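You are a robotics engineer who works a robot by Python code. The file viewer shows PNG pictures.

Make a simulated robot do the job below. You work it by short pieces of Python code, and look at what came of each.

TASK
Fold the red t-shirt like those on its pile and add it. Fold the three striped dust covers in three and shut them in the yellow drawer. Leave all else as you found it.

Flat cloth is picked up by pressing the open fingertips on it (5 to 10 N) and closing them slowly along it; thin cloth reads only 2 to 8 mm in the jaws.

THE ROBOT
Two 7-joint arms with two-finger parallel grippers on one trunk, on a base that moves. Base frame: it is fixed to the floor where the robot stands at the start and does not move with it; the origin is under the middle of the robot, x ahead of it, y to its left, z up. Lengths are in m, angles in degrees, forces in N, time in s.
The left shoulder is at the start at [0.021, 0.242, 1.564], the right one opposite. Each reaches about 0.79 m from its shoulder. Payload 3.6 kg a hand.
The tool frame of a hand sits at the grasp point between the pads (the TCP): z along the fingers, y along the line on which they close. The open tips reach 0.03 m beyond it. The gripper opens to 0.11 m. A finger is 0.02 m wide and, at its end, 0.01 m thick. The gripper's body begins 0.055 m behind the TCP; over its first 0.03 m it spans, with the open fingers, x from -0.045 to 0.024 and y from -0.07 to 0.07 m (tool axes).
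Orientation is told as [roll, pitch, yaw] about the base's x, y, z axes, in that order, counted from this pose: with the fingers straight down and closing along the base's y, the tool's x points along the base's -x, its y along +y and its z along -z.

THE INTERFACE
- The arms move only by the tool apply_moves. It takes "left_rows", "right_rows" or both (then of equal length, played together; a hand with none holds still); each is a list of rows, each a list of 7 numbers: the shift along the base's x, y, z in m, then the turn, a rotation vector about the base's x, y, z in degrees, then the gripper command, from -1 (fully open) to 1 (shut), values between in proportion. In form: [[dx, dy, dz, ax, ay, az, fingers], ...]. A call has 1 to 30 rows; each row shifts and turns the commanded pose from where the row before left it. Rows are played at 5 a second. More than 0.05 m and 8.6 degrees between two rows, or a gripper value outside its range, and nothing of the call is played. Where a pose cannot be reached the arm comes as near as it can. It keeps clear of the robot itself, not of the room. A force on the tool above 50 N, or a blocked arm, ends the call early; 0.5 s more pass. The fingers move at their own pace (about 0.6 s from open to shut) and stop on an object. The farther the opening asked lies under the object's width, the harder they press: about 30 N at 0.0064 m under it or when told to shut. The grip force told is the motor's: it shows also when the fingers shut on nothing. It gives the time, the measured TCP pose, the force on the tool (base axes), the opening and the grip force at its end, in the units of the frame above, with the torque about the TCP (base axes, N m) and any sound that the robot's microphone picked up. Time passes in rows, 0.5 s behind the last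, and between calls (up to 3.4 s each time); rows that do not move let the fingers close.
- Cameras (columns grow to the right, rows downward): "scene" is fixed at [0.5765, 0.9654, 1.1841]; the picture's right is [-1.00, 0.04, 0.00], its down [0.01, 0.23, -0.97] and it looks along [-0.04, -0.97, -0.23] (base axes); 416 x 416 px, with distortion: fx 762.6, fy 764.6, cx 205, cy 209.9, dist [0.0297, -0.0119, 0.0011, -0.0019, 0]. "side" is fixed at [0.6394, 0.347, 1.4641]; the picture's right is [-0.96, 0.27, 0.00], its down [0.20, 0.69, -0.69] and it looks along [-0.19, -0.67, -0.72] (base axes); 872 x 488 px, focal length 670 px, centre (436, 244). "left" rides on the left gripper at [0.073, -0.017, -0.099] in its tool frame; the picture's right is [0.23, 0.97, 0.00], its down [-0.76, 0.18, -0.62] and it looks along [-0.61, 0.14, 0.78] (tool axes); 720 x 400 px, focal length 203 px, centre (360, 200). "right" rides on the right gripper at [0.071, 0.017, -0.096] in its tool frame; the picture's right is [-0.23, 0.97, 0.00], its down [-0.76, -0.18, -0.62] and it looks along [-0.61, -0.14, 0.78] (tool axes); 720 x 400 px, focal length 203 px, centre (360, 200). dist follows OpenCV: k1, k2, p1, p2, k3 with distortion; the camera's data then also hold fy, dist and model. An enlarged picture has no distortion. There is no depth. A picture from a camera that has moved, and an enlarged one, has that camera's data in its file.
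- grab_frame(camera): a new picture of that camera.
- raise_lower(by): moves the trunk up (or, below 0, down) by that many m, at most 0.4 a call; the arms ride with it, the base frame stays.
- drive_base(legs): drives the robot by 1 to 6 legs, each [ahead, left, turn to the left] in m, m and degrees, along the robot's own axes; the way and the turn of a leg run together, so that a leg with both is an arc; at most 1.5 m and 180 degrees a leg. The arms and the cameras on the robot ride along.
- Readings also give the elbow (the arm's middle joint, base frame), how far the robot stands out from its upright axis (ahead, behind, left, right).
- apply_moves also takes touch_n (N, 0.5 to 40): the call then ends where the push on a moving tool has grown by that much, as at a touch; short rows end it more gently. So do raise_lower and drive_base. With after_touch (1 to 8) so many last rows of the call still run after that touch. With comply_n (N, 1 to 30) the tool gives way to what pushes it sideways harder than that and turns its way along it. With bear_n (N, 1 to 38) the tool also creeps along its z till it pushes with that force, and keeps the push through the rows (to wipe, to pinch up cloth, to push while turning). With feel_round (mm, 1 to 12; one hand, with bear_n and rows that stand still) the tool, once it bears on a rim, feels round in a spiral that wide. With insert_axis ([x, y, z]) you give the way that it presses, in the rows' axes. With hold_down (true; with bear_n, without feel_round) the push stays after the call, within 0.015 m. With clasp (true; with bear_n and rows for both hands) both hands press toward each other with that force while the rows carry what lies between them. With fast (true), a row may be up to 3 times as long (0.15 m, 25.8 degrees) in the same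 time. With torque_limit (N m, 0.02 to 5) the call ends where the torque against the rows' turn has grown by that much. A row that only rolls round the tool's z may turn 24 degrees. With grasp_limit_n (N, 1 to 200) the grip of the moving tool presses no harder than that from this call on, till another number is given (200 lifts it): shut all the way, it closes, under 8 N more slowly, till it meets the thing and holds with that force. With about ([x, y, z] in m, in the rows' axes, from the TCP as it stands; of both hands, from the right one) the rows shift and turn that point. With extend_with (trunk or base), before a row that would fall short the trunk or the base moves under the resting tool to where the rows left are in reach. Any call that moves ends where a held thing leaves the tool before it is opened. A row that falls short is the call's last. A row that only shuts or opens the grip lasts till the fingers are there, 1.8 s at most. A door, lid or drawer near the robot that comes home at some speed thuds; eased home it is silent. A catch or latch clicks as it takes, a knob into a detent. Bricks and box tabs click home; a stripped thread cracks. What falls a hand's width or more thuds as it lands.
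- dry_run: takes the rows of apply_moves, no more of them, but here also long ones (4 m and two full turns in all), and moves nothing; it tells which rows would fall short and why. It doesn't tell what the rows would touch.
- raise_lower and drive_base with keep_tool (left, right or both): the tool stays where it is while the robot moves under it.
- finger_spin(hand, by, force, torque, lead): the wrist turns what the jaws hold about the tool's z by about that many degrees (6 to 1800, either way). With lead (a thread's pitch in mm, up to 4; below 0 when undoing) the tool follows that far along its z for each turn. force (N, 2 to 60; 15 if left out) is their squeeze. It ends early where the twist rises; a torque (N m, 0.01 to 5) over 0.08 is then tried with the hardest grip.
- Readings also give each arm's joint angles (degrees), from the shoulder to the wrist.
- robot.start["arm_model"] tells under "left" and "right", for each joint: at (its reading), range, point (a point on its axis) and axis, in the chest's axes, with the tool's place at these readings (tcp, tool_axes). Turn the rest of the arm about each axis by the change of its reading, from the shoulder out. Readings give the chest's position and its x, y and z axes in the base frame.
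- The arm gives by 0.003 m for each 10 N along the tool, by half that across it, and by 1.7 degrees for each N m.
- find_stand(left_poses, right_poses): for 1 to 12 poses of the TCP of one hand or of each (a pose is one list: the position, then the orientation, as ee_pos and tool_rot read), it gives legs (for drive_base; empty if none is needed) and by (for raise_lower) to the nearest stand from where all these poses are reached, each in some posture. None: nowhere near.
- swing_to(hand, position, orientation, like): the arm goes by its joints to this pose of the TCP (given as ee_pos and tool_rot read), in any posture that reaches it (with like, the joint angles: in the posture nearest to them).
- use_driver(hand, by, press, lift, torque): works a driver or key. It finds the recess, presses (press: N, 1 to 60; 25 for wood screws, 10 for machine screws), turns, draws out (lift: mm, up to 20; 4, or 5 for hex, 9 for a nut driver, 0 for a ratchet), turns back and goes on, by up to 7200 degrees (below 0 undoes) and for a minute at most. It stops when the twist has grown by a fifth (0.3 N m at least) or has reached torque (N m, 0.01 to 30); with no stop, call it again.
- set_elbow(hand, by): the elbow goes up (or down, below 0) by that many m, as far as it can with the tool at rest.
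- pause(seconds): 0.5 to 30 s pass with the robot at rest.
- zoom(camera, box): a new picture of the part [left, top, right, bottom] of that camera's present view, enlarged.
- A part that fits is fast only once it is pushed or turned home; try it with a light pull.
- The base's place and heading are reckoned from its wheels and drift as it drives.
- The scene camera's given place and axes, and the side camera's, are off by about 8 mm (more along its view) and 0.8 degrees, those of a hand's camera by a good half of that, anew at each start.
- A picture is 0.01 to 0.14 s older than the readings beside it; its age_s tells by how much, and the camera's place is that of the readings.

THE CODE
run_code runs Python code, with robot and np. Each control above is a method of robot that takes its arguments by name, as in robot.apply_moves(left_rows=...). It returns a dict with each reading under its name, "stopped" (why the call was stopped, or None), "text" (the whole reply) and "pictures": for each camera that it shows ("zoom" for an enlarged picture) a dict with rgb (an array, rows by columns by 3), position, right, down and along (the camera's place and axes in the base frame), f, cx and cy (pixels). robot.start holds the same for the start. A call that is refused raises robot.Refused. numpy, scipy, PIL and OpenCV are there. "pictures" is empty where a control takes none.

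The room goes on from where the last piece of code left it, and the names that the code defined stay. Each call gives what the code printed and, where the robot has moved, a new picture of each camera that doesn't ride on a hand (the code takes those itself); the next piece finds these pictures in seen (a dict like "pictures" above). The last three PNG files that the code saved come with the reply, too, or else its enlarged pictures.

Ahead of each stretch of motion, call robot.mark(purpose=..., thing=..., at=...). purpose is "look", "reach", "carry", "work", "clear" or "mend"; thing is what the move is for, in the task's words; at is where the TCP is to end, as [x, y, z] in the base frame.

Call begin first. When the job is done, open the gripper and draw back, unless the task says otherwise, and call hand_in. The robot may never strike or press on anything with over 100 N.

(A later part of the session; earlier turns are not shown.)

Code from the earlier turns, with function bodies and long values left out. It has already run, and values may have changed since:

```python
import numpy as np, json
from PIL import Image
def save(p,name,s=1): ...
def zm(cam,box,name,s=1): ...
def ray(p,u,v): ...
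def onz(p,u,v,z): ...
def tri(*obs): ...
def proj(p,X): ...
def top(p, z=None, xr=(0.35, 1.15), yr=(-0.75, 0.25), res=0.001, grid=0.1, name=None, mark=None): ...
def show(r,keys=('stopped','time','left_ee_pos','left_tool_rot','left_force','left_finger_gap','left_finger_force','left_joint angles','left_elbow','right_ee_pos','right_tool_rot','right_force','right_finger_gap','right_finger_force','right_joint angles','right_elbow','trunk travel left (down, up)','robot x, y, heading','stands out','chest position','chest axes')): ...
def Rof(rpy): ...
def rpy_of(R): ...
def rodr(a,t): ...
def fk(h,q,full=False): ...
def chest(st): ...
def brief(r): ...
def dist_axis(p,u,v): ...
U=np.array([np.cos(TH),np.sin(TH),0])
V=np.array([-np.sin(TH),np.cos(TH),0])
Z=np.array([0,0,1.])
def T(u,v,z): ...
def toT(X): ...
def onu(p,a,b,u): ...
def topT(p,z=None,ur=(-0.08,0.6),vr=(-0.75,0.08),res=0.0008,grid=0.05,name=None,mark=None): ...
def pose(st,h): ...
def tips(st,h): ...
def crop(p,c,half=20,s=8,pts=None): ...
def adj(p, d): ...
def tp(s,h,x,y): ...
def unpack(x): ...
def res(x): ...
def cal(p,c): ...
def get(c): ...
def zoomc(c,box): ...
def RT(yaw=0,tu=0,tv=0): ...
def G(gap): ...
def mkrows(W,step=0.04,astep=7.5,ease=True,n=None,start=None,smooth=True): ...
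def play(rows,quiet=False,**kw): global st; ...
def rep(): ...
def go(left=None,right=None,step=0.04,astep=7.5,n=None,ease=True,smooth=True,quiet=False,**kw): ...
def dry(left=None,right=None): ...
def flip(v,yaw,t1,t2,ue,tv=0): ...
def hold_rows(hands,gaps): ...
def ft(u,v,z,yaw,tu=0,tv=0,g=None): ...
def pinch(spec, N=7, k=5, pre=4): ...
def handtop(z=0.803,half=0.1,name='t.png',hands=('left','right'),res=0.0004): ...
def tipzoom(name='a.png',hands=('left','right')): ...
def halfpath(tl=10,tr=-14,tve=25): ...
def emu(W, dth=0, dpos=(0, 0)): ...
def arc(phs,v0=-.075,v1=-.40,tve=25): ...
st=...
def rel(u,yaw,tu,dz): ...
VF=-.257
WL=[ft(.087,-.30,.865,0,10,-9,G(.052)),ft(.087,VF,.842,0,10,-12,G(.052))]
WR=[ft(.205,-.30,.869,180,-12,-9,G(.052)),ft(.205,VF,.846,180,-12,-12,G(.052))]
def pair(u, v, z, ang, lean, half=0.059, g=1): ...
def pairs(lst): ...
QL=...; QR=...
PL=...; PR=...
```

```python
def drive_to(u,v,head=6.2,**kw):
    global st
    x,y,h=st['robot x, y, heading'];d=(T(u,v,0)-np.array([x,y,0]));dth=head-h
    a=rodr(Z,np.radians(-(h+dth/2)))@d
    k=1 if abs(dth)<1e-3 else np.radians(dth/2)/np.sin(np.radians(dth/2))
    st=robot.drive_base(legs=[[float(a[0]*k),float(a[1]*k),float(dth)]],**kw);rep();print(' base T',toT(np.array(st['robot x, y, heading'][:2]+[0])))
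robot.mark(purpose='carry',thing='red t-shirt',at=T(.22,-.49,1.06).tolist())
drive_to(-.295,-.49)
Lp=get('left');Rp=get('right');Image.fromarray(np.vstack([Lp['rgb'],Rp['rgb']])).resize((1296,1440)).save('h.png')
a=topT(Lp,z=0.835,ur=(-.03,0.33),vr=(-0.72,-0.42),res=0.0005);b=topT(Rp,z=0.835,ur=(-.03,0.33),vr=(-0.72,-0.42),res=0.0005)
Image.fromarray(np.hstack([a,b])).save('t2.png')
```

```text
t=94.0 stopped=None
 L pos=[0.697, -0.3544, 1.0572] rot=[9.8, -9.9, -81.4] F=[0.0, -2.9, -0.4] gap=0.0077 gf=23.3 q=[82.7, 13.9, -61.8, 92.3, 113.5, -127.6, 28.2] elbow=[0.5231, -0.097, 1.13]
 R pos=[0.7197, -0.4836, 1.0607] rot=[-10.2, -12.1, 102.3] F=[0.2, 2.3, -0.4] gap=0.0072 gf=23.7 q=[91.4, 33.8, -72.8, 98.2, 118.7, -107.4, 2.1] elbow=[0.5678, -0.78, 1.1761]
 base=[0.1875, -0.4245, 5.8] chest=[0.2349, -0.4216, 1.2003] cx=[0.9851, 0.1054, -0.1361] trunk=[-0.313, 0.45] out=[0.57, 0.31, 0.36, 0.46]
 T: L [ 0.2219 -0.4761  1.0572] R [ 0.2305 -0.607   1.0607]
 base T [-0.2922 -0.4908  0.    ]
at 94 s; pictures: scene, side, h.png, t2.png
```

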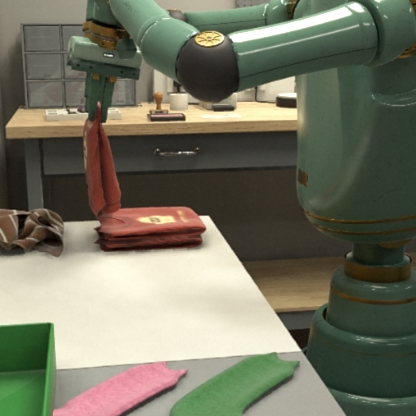

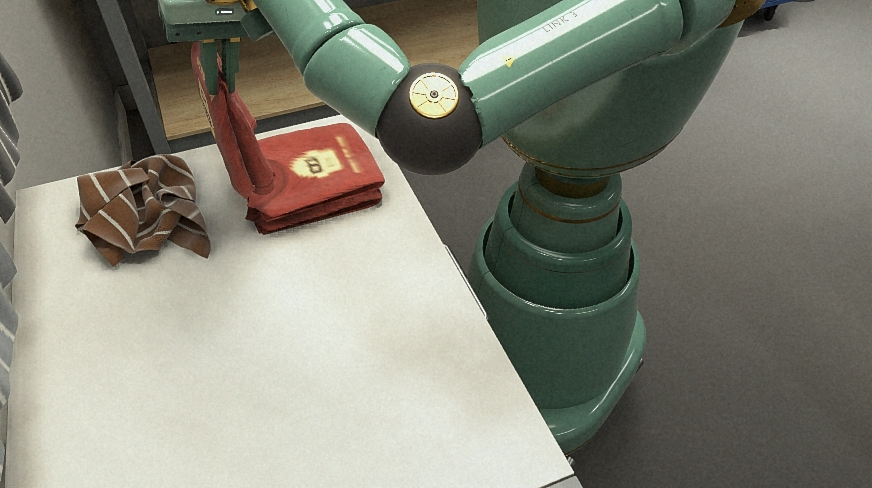

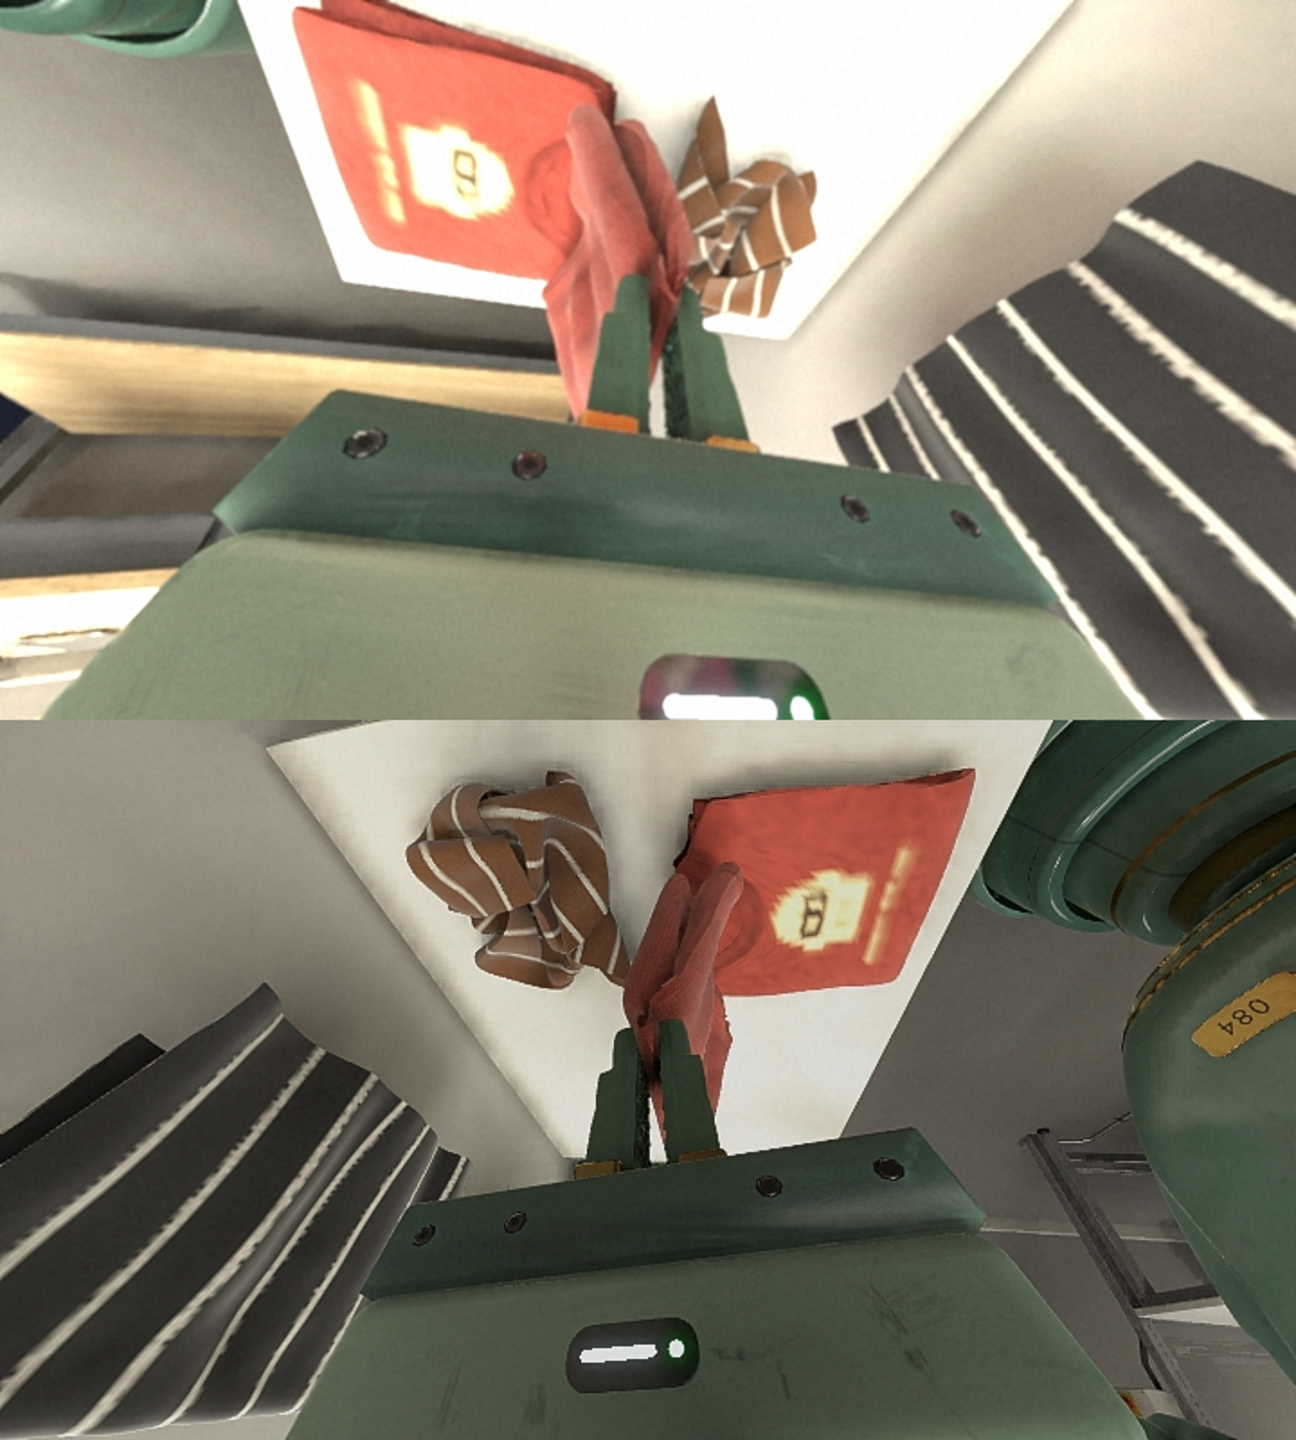

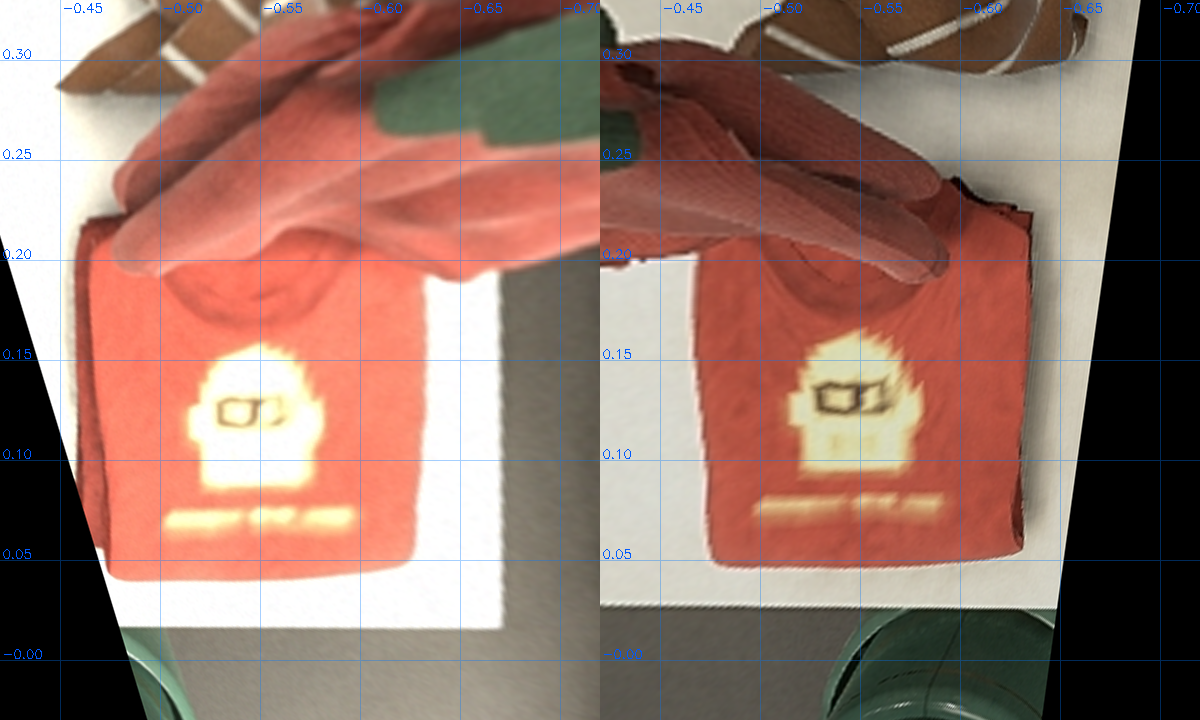

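```python
QL,QR=pairs([(.265,-.549,1.02,-90,16,.059),(.272,-.549,.992,-90,22,.059),(.24,-.549,.986,-90,24,.059),(.195,-.549,.976,-90,25,.059)])
Q2L,Q2R=pairs([(.16,-.549,.955,-90,26,.059),(.115,-.549,.912,-90,27,.059),(.07,-.549,.858,-90,28,.059),(.04,-.549,.865,-90,10,.059),(.04,-.549,.92,-90,0,.059)])
if 'every row' in dry(QL+Q2L,QR+Q2R):
    robot.mark(purpose='carry',thing='red t-shirt',at=Q2L[2][0].tolist())
    go(QL,QR,step=0.018)
    zm('scene',[50,100,230,280],'z.png',2);zm('side',[180,60,420,250],'z2.png',1.5)
```

```text
every row is in reach
t=98.0 stopped=None
 L pos=[0.6588, -0.3662, 1.0021] rot=[25.4, -9.0, -87.9] F=[0.3, -1.2, -0.7] gap=0.0077 gf=23.1 q=[69.8, 16.7, -64.9, 111.8, 88.6, -123.9, 28.9] elbow=[0.4959, -0.085, 1.066]
 R pos=[0.6728, -0.4946, 1.0063] rot=[-25.2, -10.7, 101.2] F=[0.6, 1.1, -0.7] gap=0.0072 gf=23.1 q=[80.7, 42.2, -74.9, 122.3, 90.3, -98.8, 14.9] elbow=[0.539, -0.8209, 1.1321]
 base=[0.1876, -0.4242, 5.8] chest=[0.2347, -0.4208, 1.201] cx=[0.9851, 0.1054, -0.1356] trunk=[-0.313, 0.45] out=[0.51, 0.31, 0.37, 0.5]
  !! left joints allow a turn about the tool's z of: [200.0, -140.0]
  !! right joints allow a turn about the tool's z of: [150.0, -180.0]
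 T: L [ 0.1826 -0.4838  1.0021] R [ 0.1827 -0.6129  1.0063]
at 98 s; pictures: scene, side, z.png, z2.png
```

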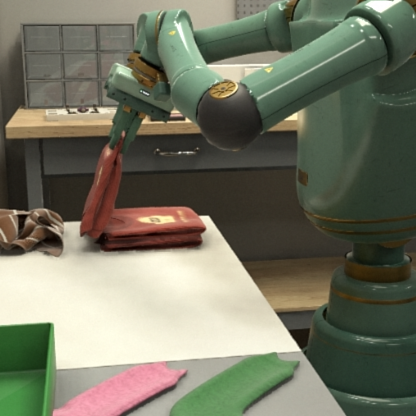

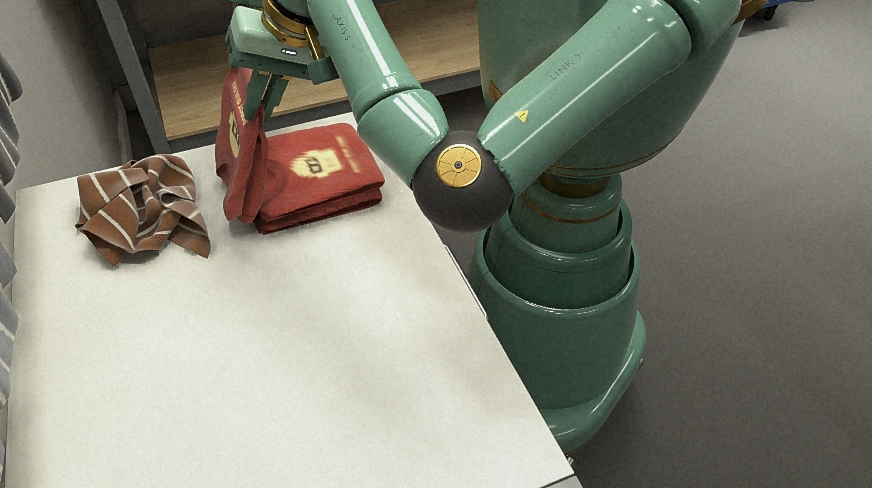

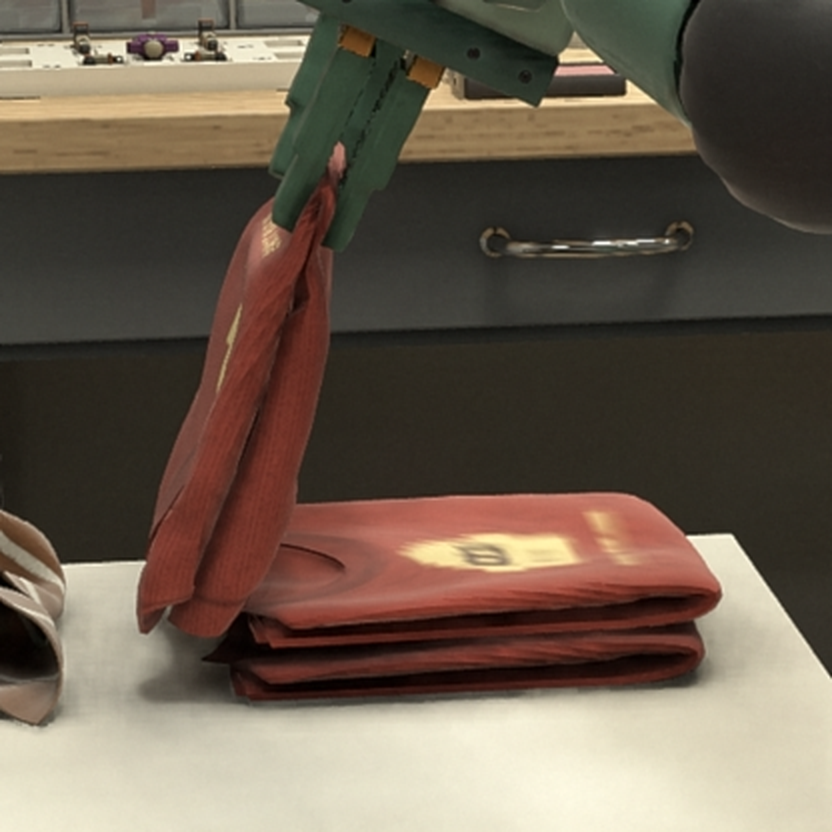

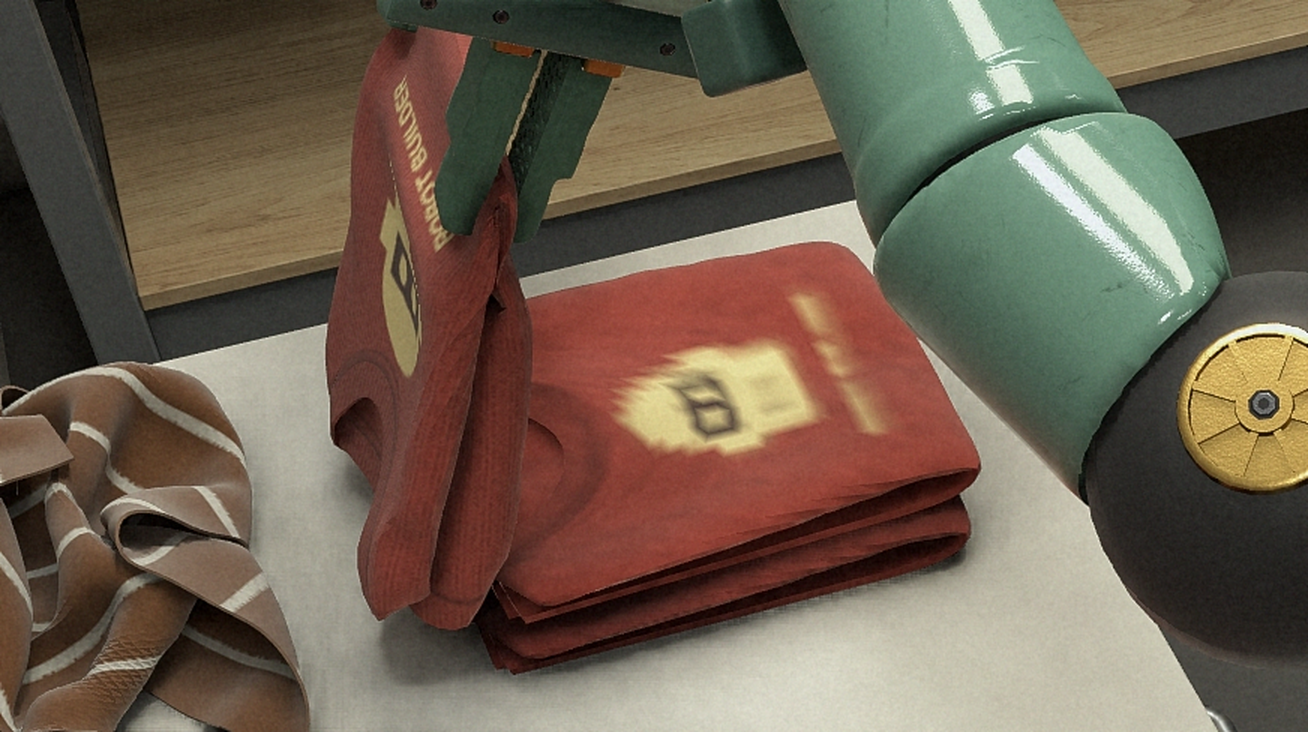

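```python
Q2L,Q2R=pairs([(.155,-.549,.958,-90,26,.059),(.112,-.549,.915,-90,27,.059),(.083,-.549,.88,-90,28,.059),(.069,-.549,.860,-90,28,.059)])
go(Q2L,Q2R,step=0.018)
zm('scene',[70,140,230,270],'z.png',2);zm('side',[200,70,430,250],'z2.png',1.5)
Lp=get('left');Rp=get('right');Image.fromarray(np.vstack([Lp['rgb'],Rp['rgb']])).resize((1296,1440)).save('h.png')
```

```text
t=101.1 stopped=None
 L pos=[0.5321, -0.3817, 0.8866] rot=[28.1, -9.0, -88.6] F=[0.2, -1.2, 0.1] gap=0.0077 gf=23.2 q=[52.9, 20.1, -83.0, 128.4, 63.5, -123.0, 43.0] elbow=[0.436, -0.076, 0.987]
 R pos=[0.5457, -0.5101, 0.8903] rot=[-28.7, -10.8, 101.8] F=[1.1, 1.0, -0.8] gap=0.0072 gf=23.3 q=[59.0, 47.3, -87.9, 141.7, 54.9, -99.1, 31.2] elbow=[0.483, -0.8479, 1.053]
 base=[0.1876, -0.4242, 5.8] chest=[0.2347, -0.4209, 1.2006] cx=[0.9851, 0.1055, -0.1358] trunk=[-0.313, 0.45] out=[0.38, 0.31, 0.39, 0.52]
  !! left joints allow a turn about the tool's z of: [270.0, -170.0]
  !! right joints allow a turn about the tool's z of: [200.0, -240.0]
 T: L [ 0.055  -0.4855  0.8866] R [ 0.0546 -0.6146  0.8903]
at 101 s; pictures: scene, side, z.png, z2.png, h.png
```

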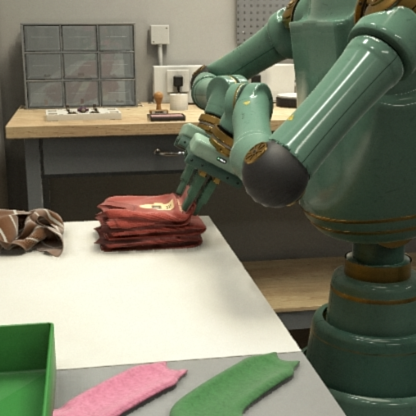

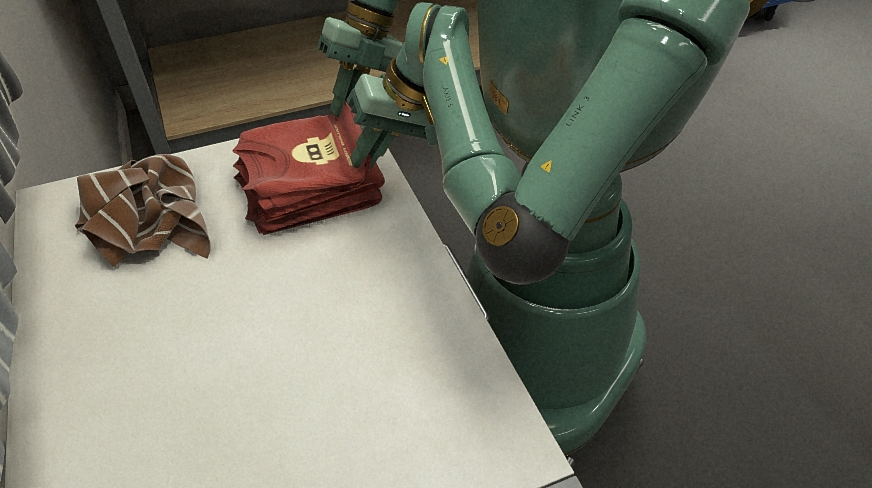

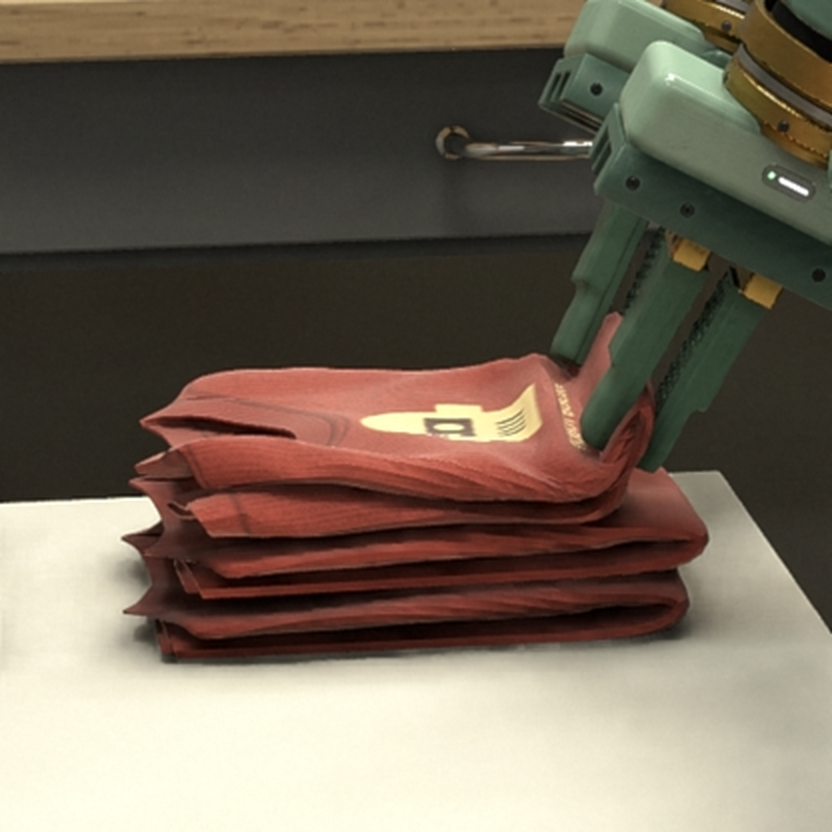

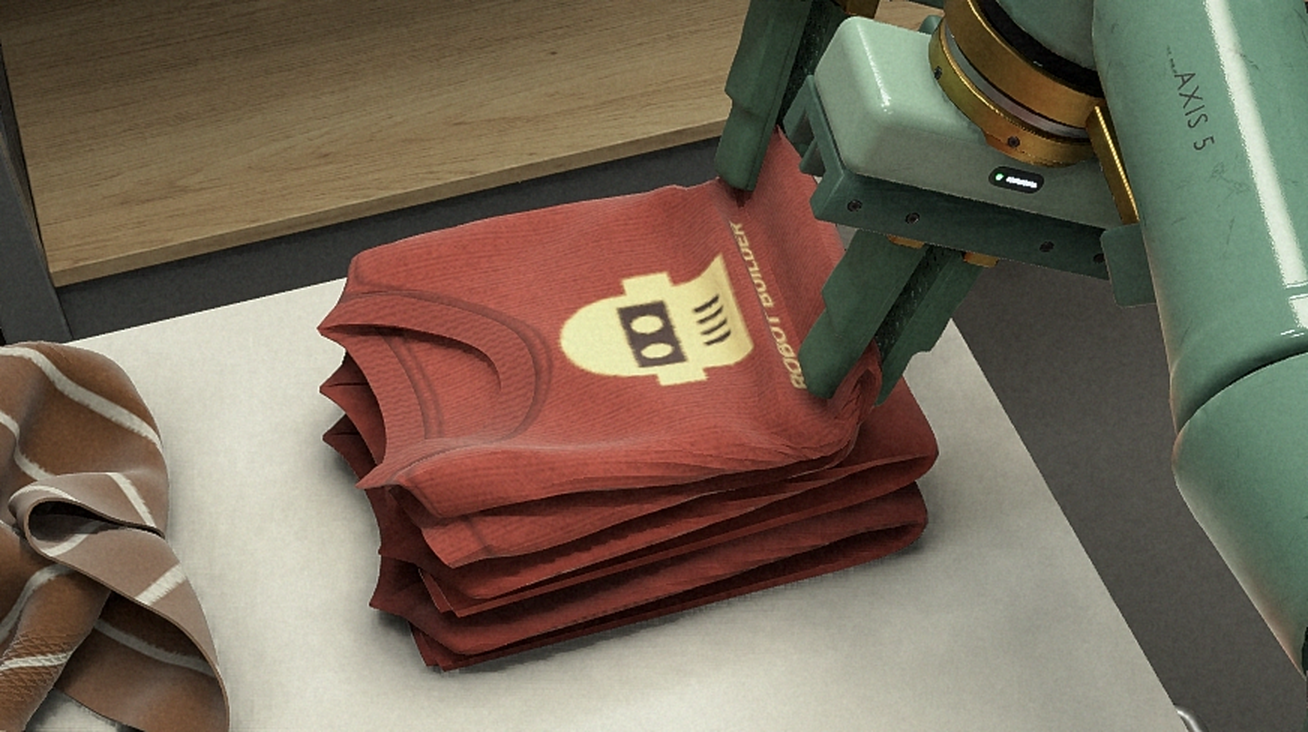

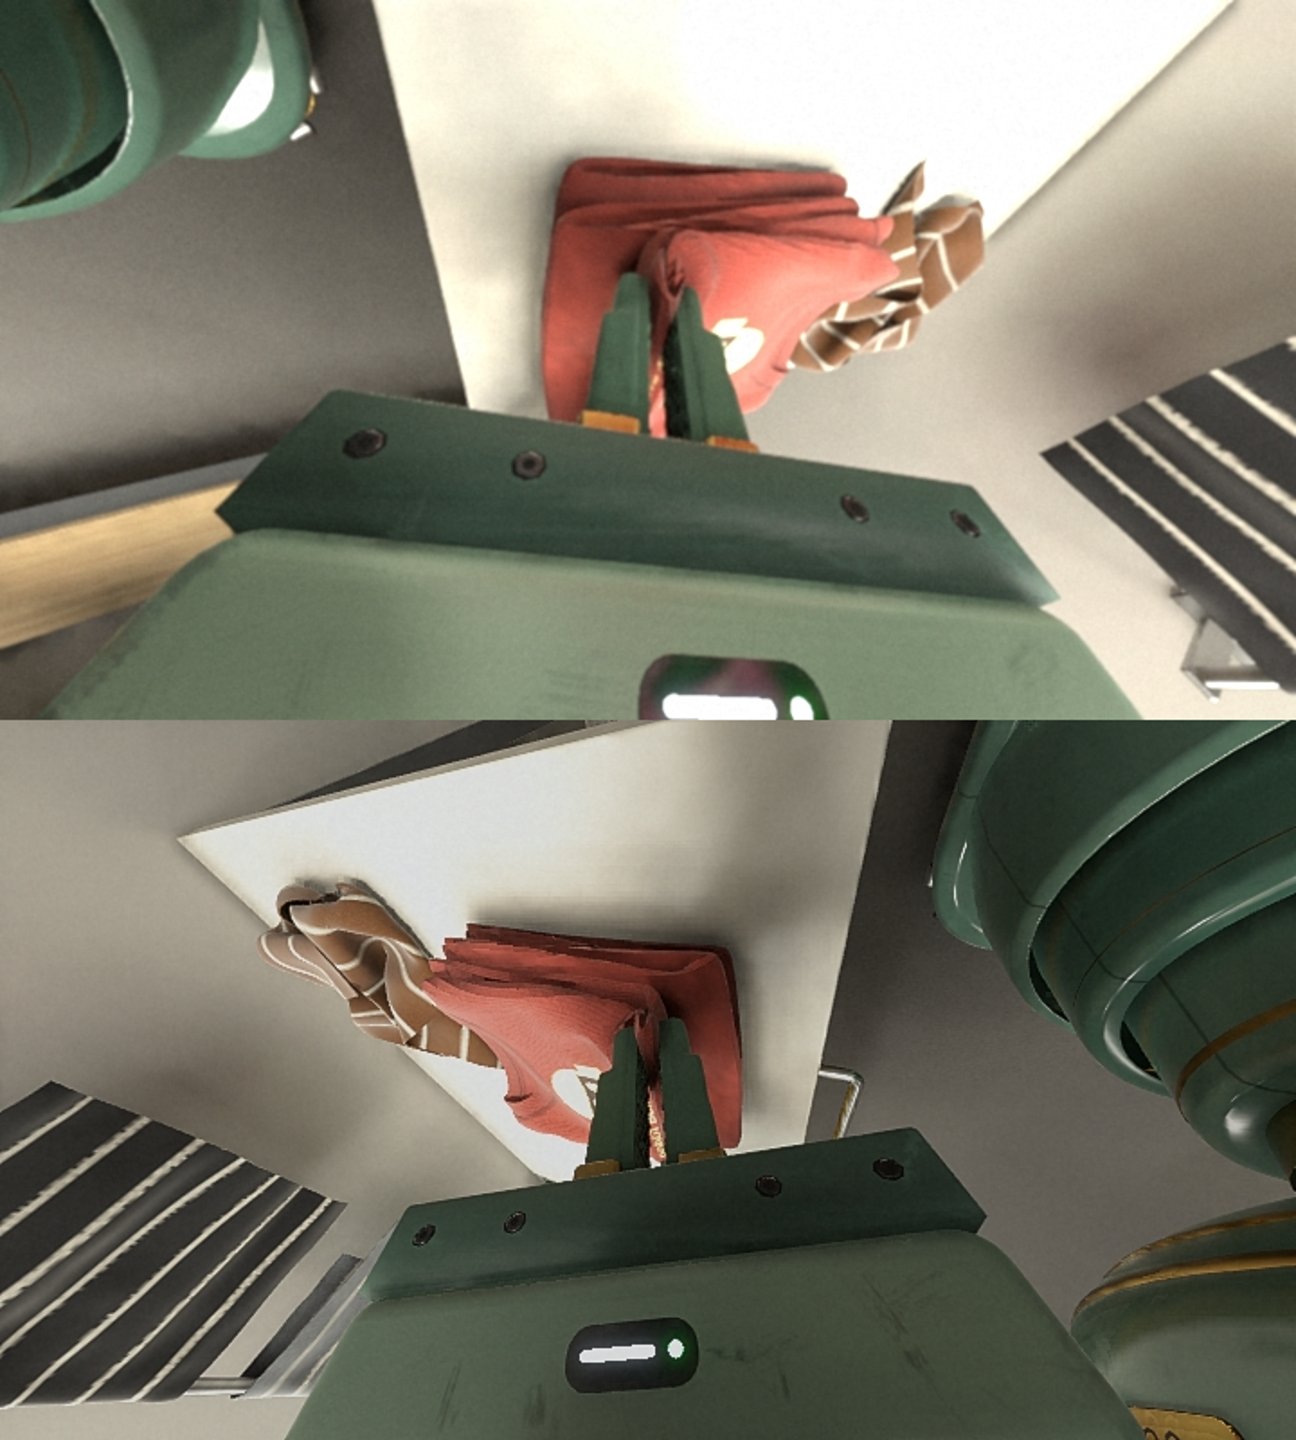

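```python
robot.mark(purpose='clear',thing='red t-shirt',at=T(.04,-.49,.94).tolist())
QL,QR=pairs([(.061,-.549,.861,-90,20,.059,G(.024)),(.050,-.549,.863,-90,10,.059,G(.044)),(.028,-.549,.866,-90,2,.059,G(.044)),(.026,-.549,.89,-90,0,.061,G(.044)),(.045,-.549,.925,-90,0,.065,G(.044))])
if 'every row' in dry(QL,QR):
    go(QL,QR,step=0.016,astep=6)
    zm('scene',[70,150,230,270],'z.png',2);zm('side',[200,70,430,250],'z2.png',1.5)
    Lp=get('left');Rp=get('right');Image.fromarray(np.vstack([Lp['rgb'],Rp['rgb']])).resize((1296,1440)).save('h.png')
```

```text
every row is in reach
t=103.9 stopped=None
 L pos=[0.5214, -0.3757, 0.9548] rot=[0.4, -9.9, -84.0] F=[0.1, 0.1, -0.3] gap=0.0448 gf=0.1 q=[67.8, 20.1, -72.4, 123.4, 111.2, -124.4, 48.3] elbow=[0.4851, -0.0688, 1.0549]
 R pos=[0.5368, -0.5166, 0.9585] rot=[-0.4, -12.0, 96.3] F=[0.3, -0.1, 0.3] gap=0.0445 gf=0.0 q=[78.4, 47.3, -81.1, 135.0, 108.2, -100.2, 26.8] elbow=[0.5219, -0.8439, 1.125]
 base=[0.1876, -0.4242, 5.8] chest=[0.2347, -0.421, 1.2005] cx=[0.9851, 0.1055, -0.1359] trunk=[-0.313, 0.45] out=[0.41, 0.31, 0.39, 0.52]
  !! left joints allow a turn about the tool's z of: [240.0, -130.0]
  !! right joints allow a turn about the tool's z of: [150.0, -230.0]
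 T: L [ 0.045  -0.4784  0.9548] R [ 0.0451 -0.6201  0.9585]
at 104 s; pictures: scene, side, z.png, z2.png, h.png
```

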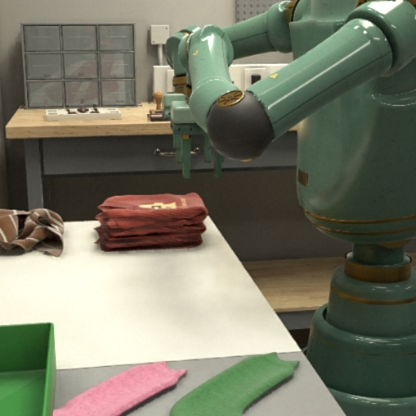

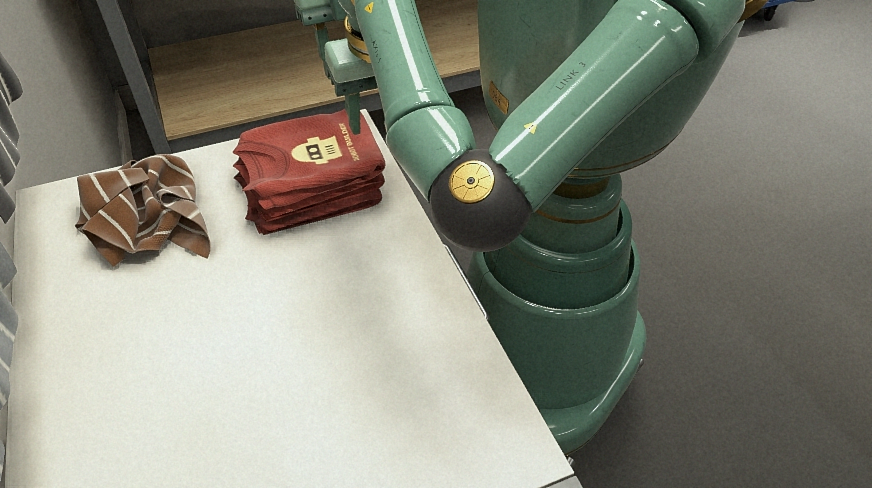

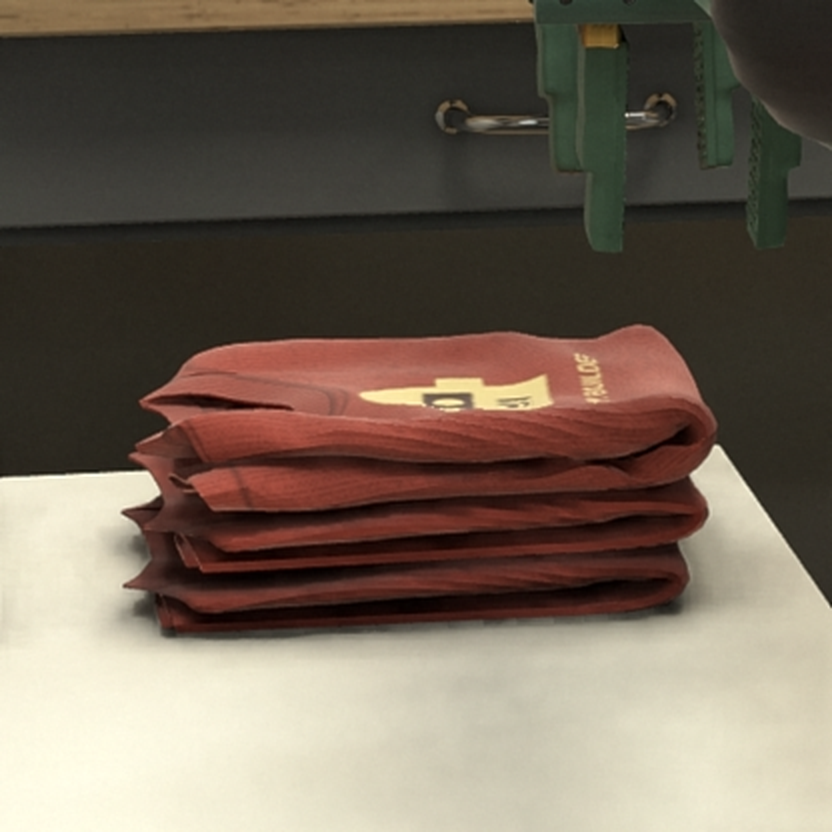

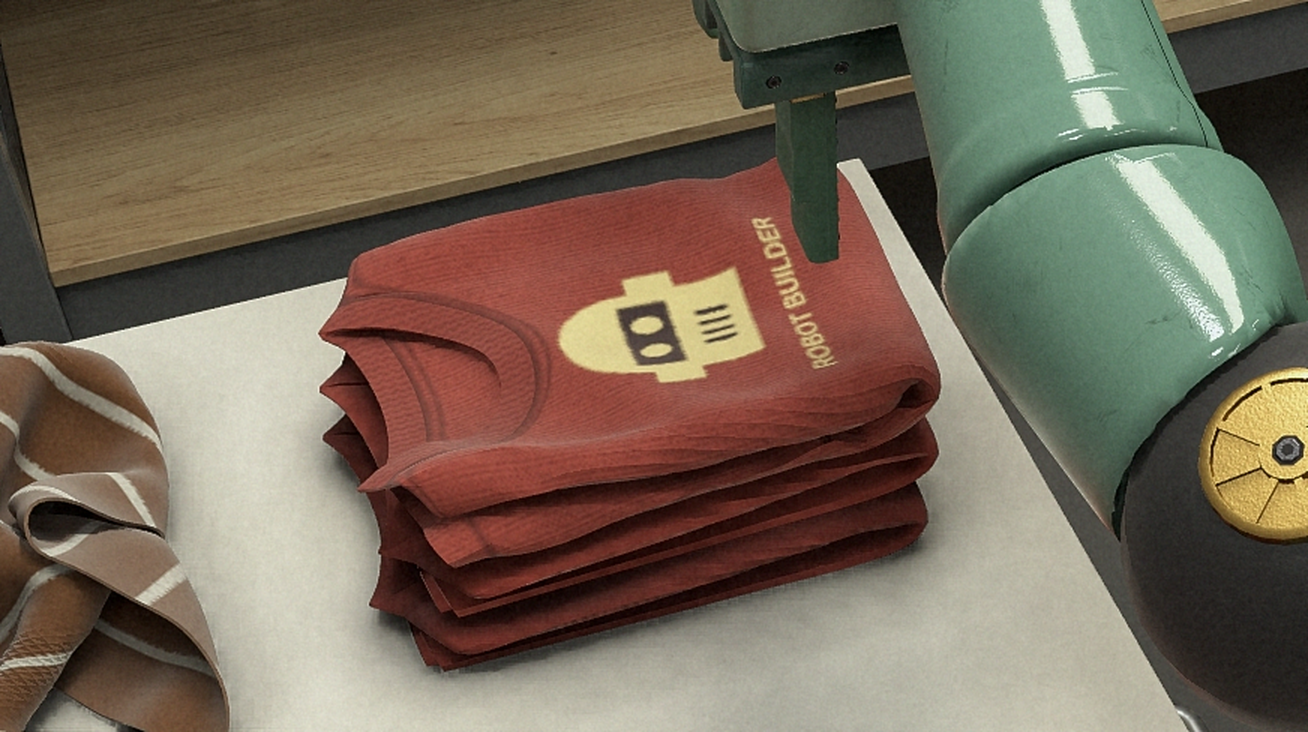

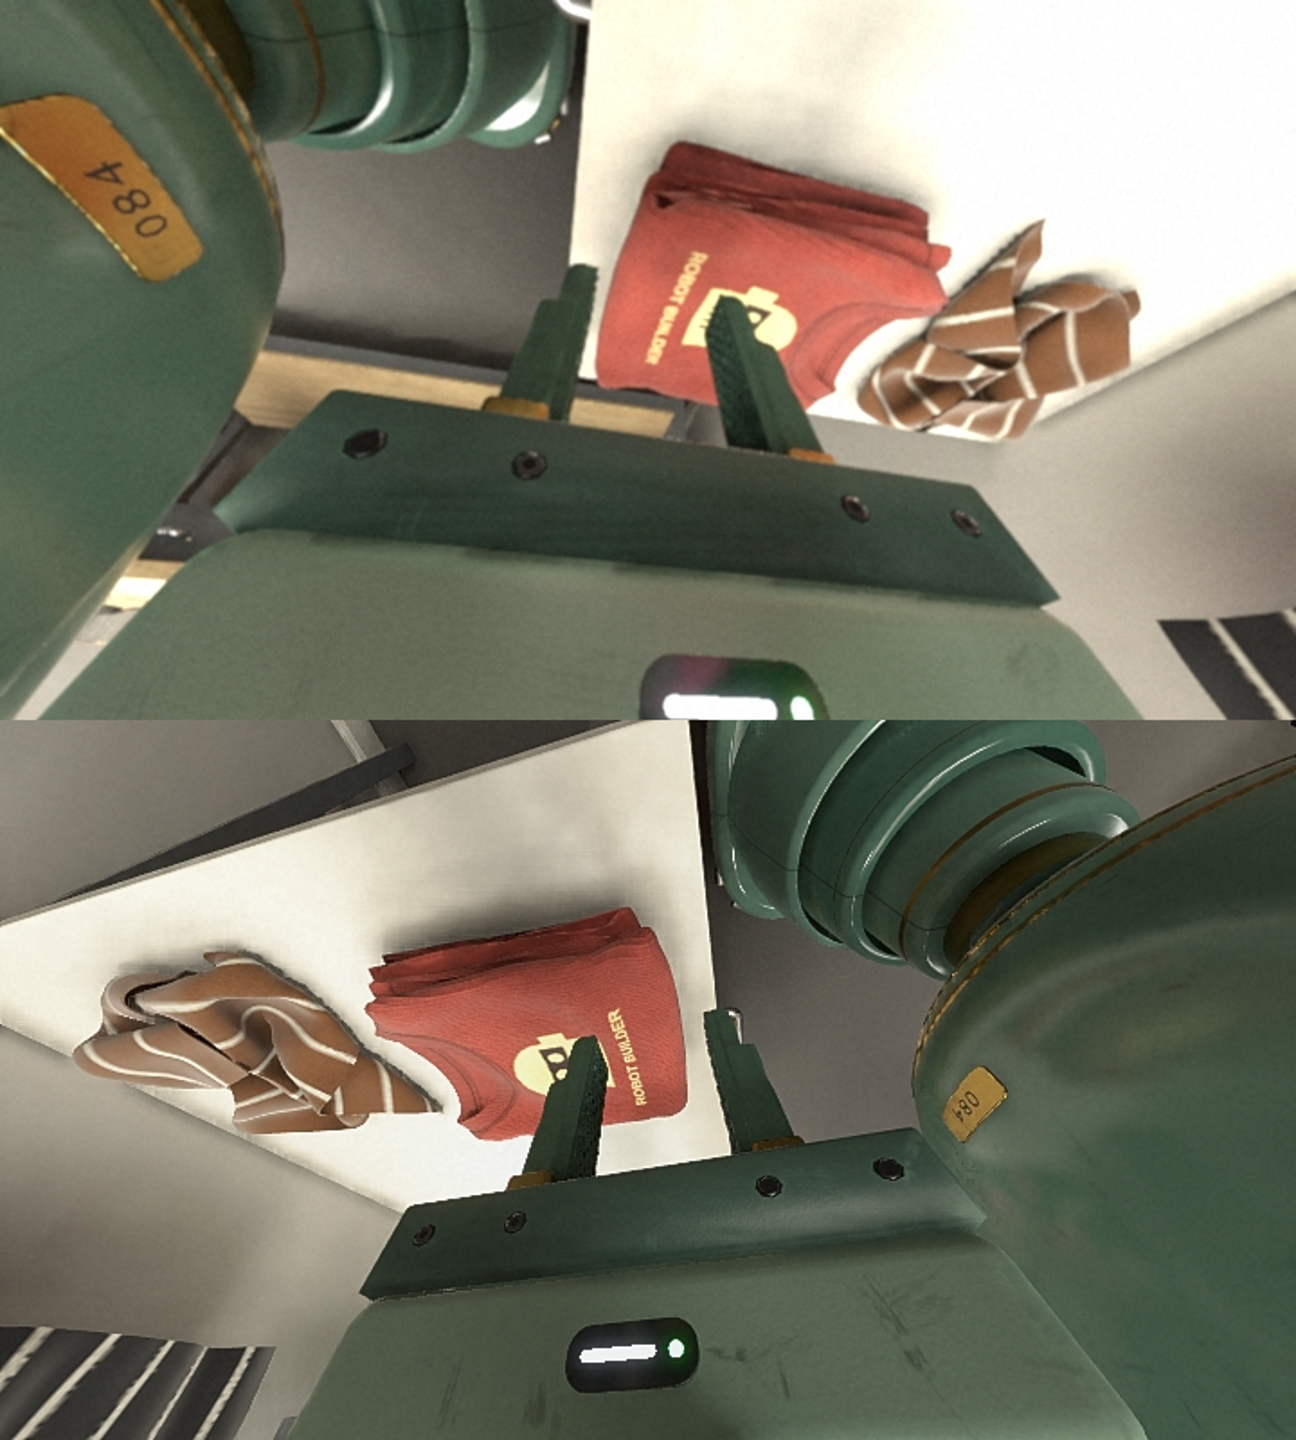

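```python
La,Ra=Lp,Rp
Rz_=zoomc('right',[30,110,260,240]);save(Rz_,'z1.png',2)
Lz_=zoomc('left',[460,110,650,255]);save(Lz_,'z2.png',2)
Sz_=zoomc('side',[70,148,220,272]);save(Sz_,'z3.png',1.6)
```

```text
at 104 s; pictures: z1.png, z2.png, z3.png
```

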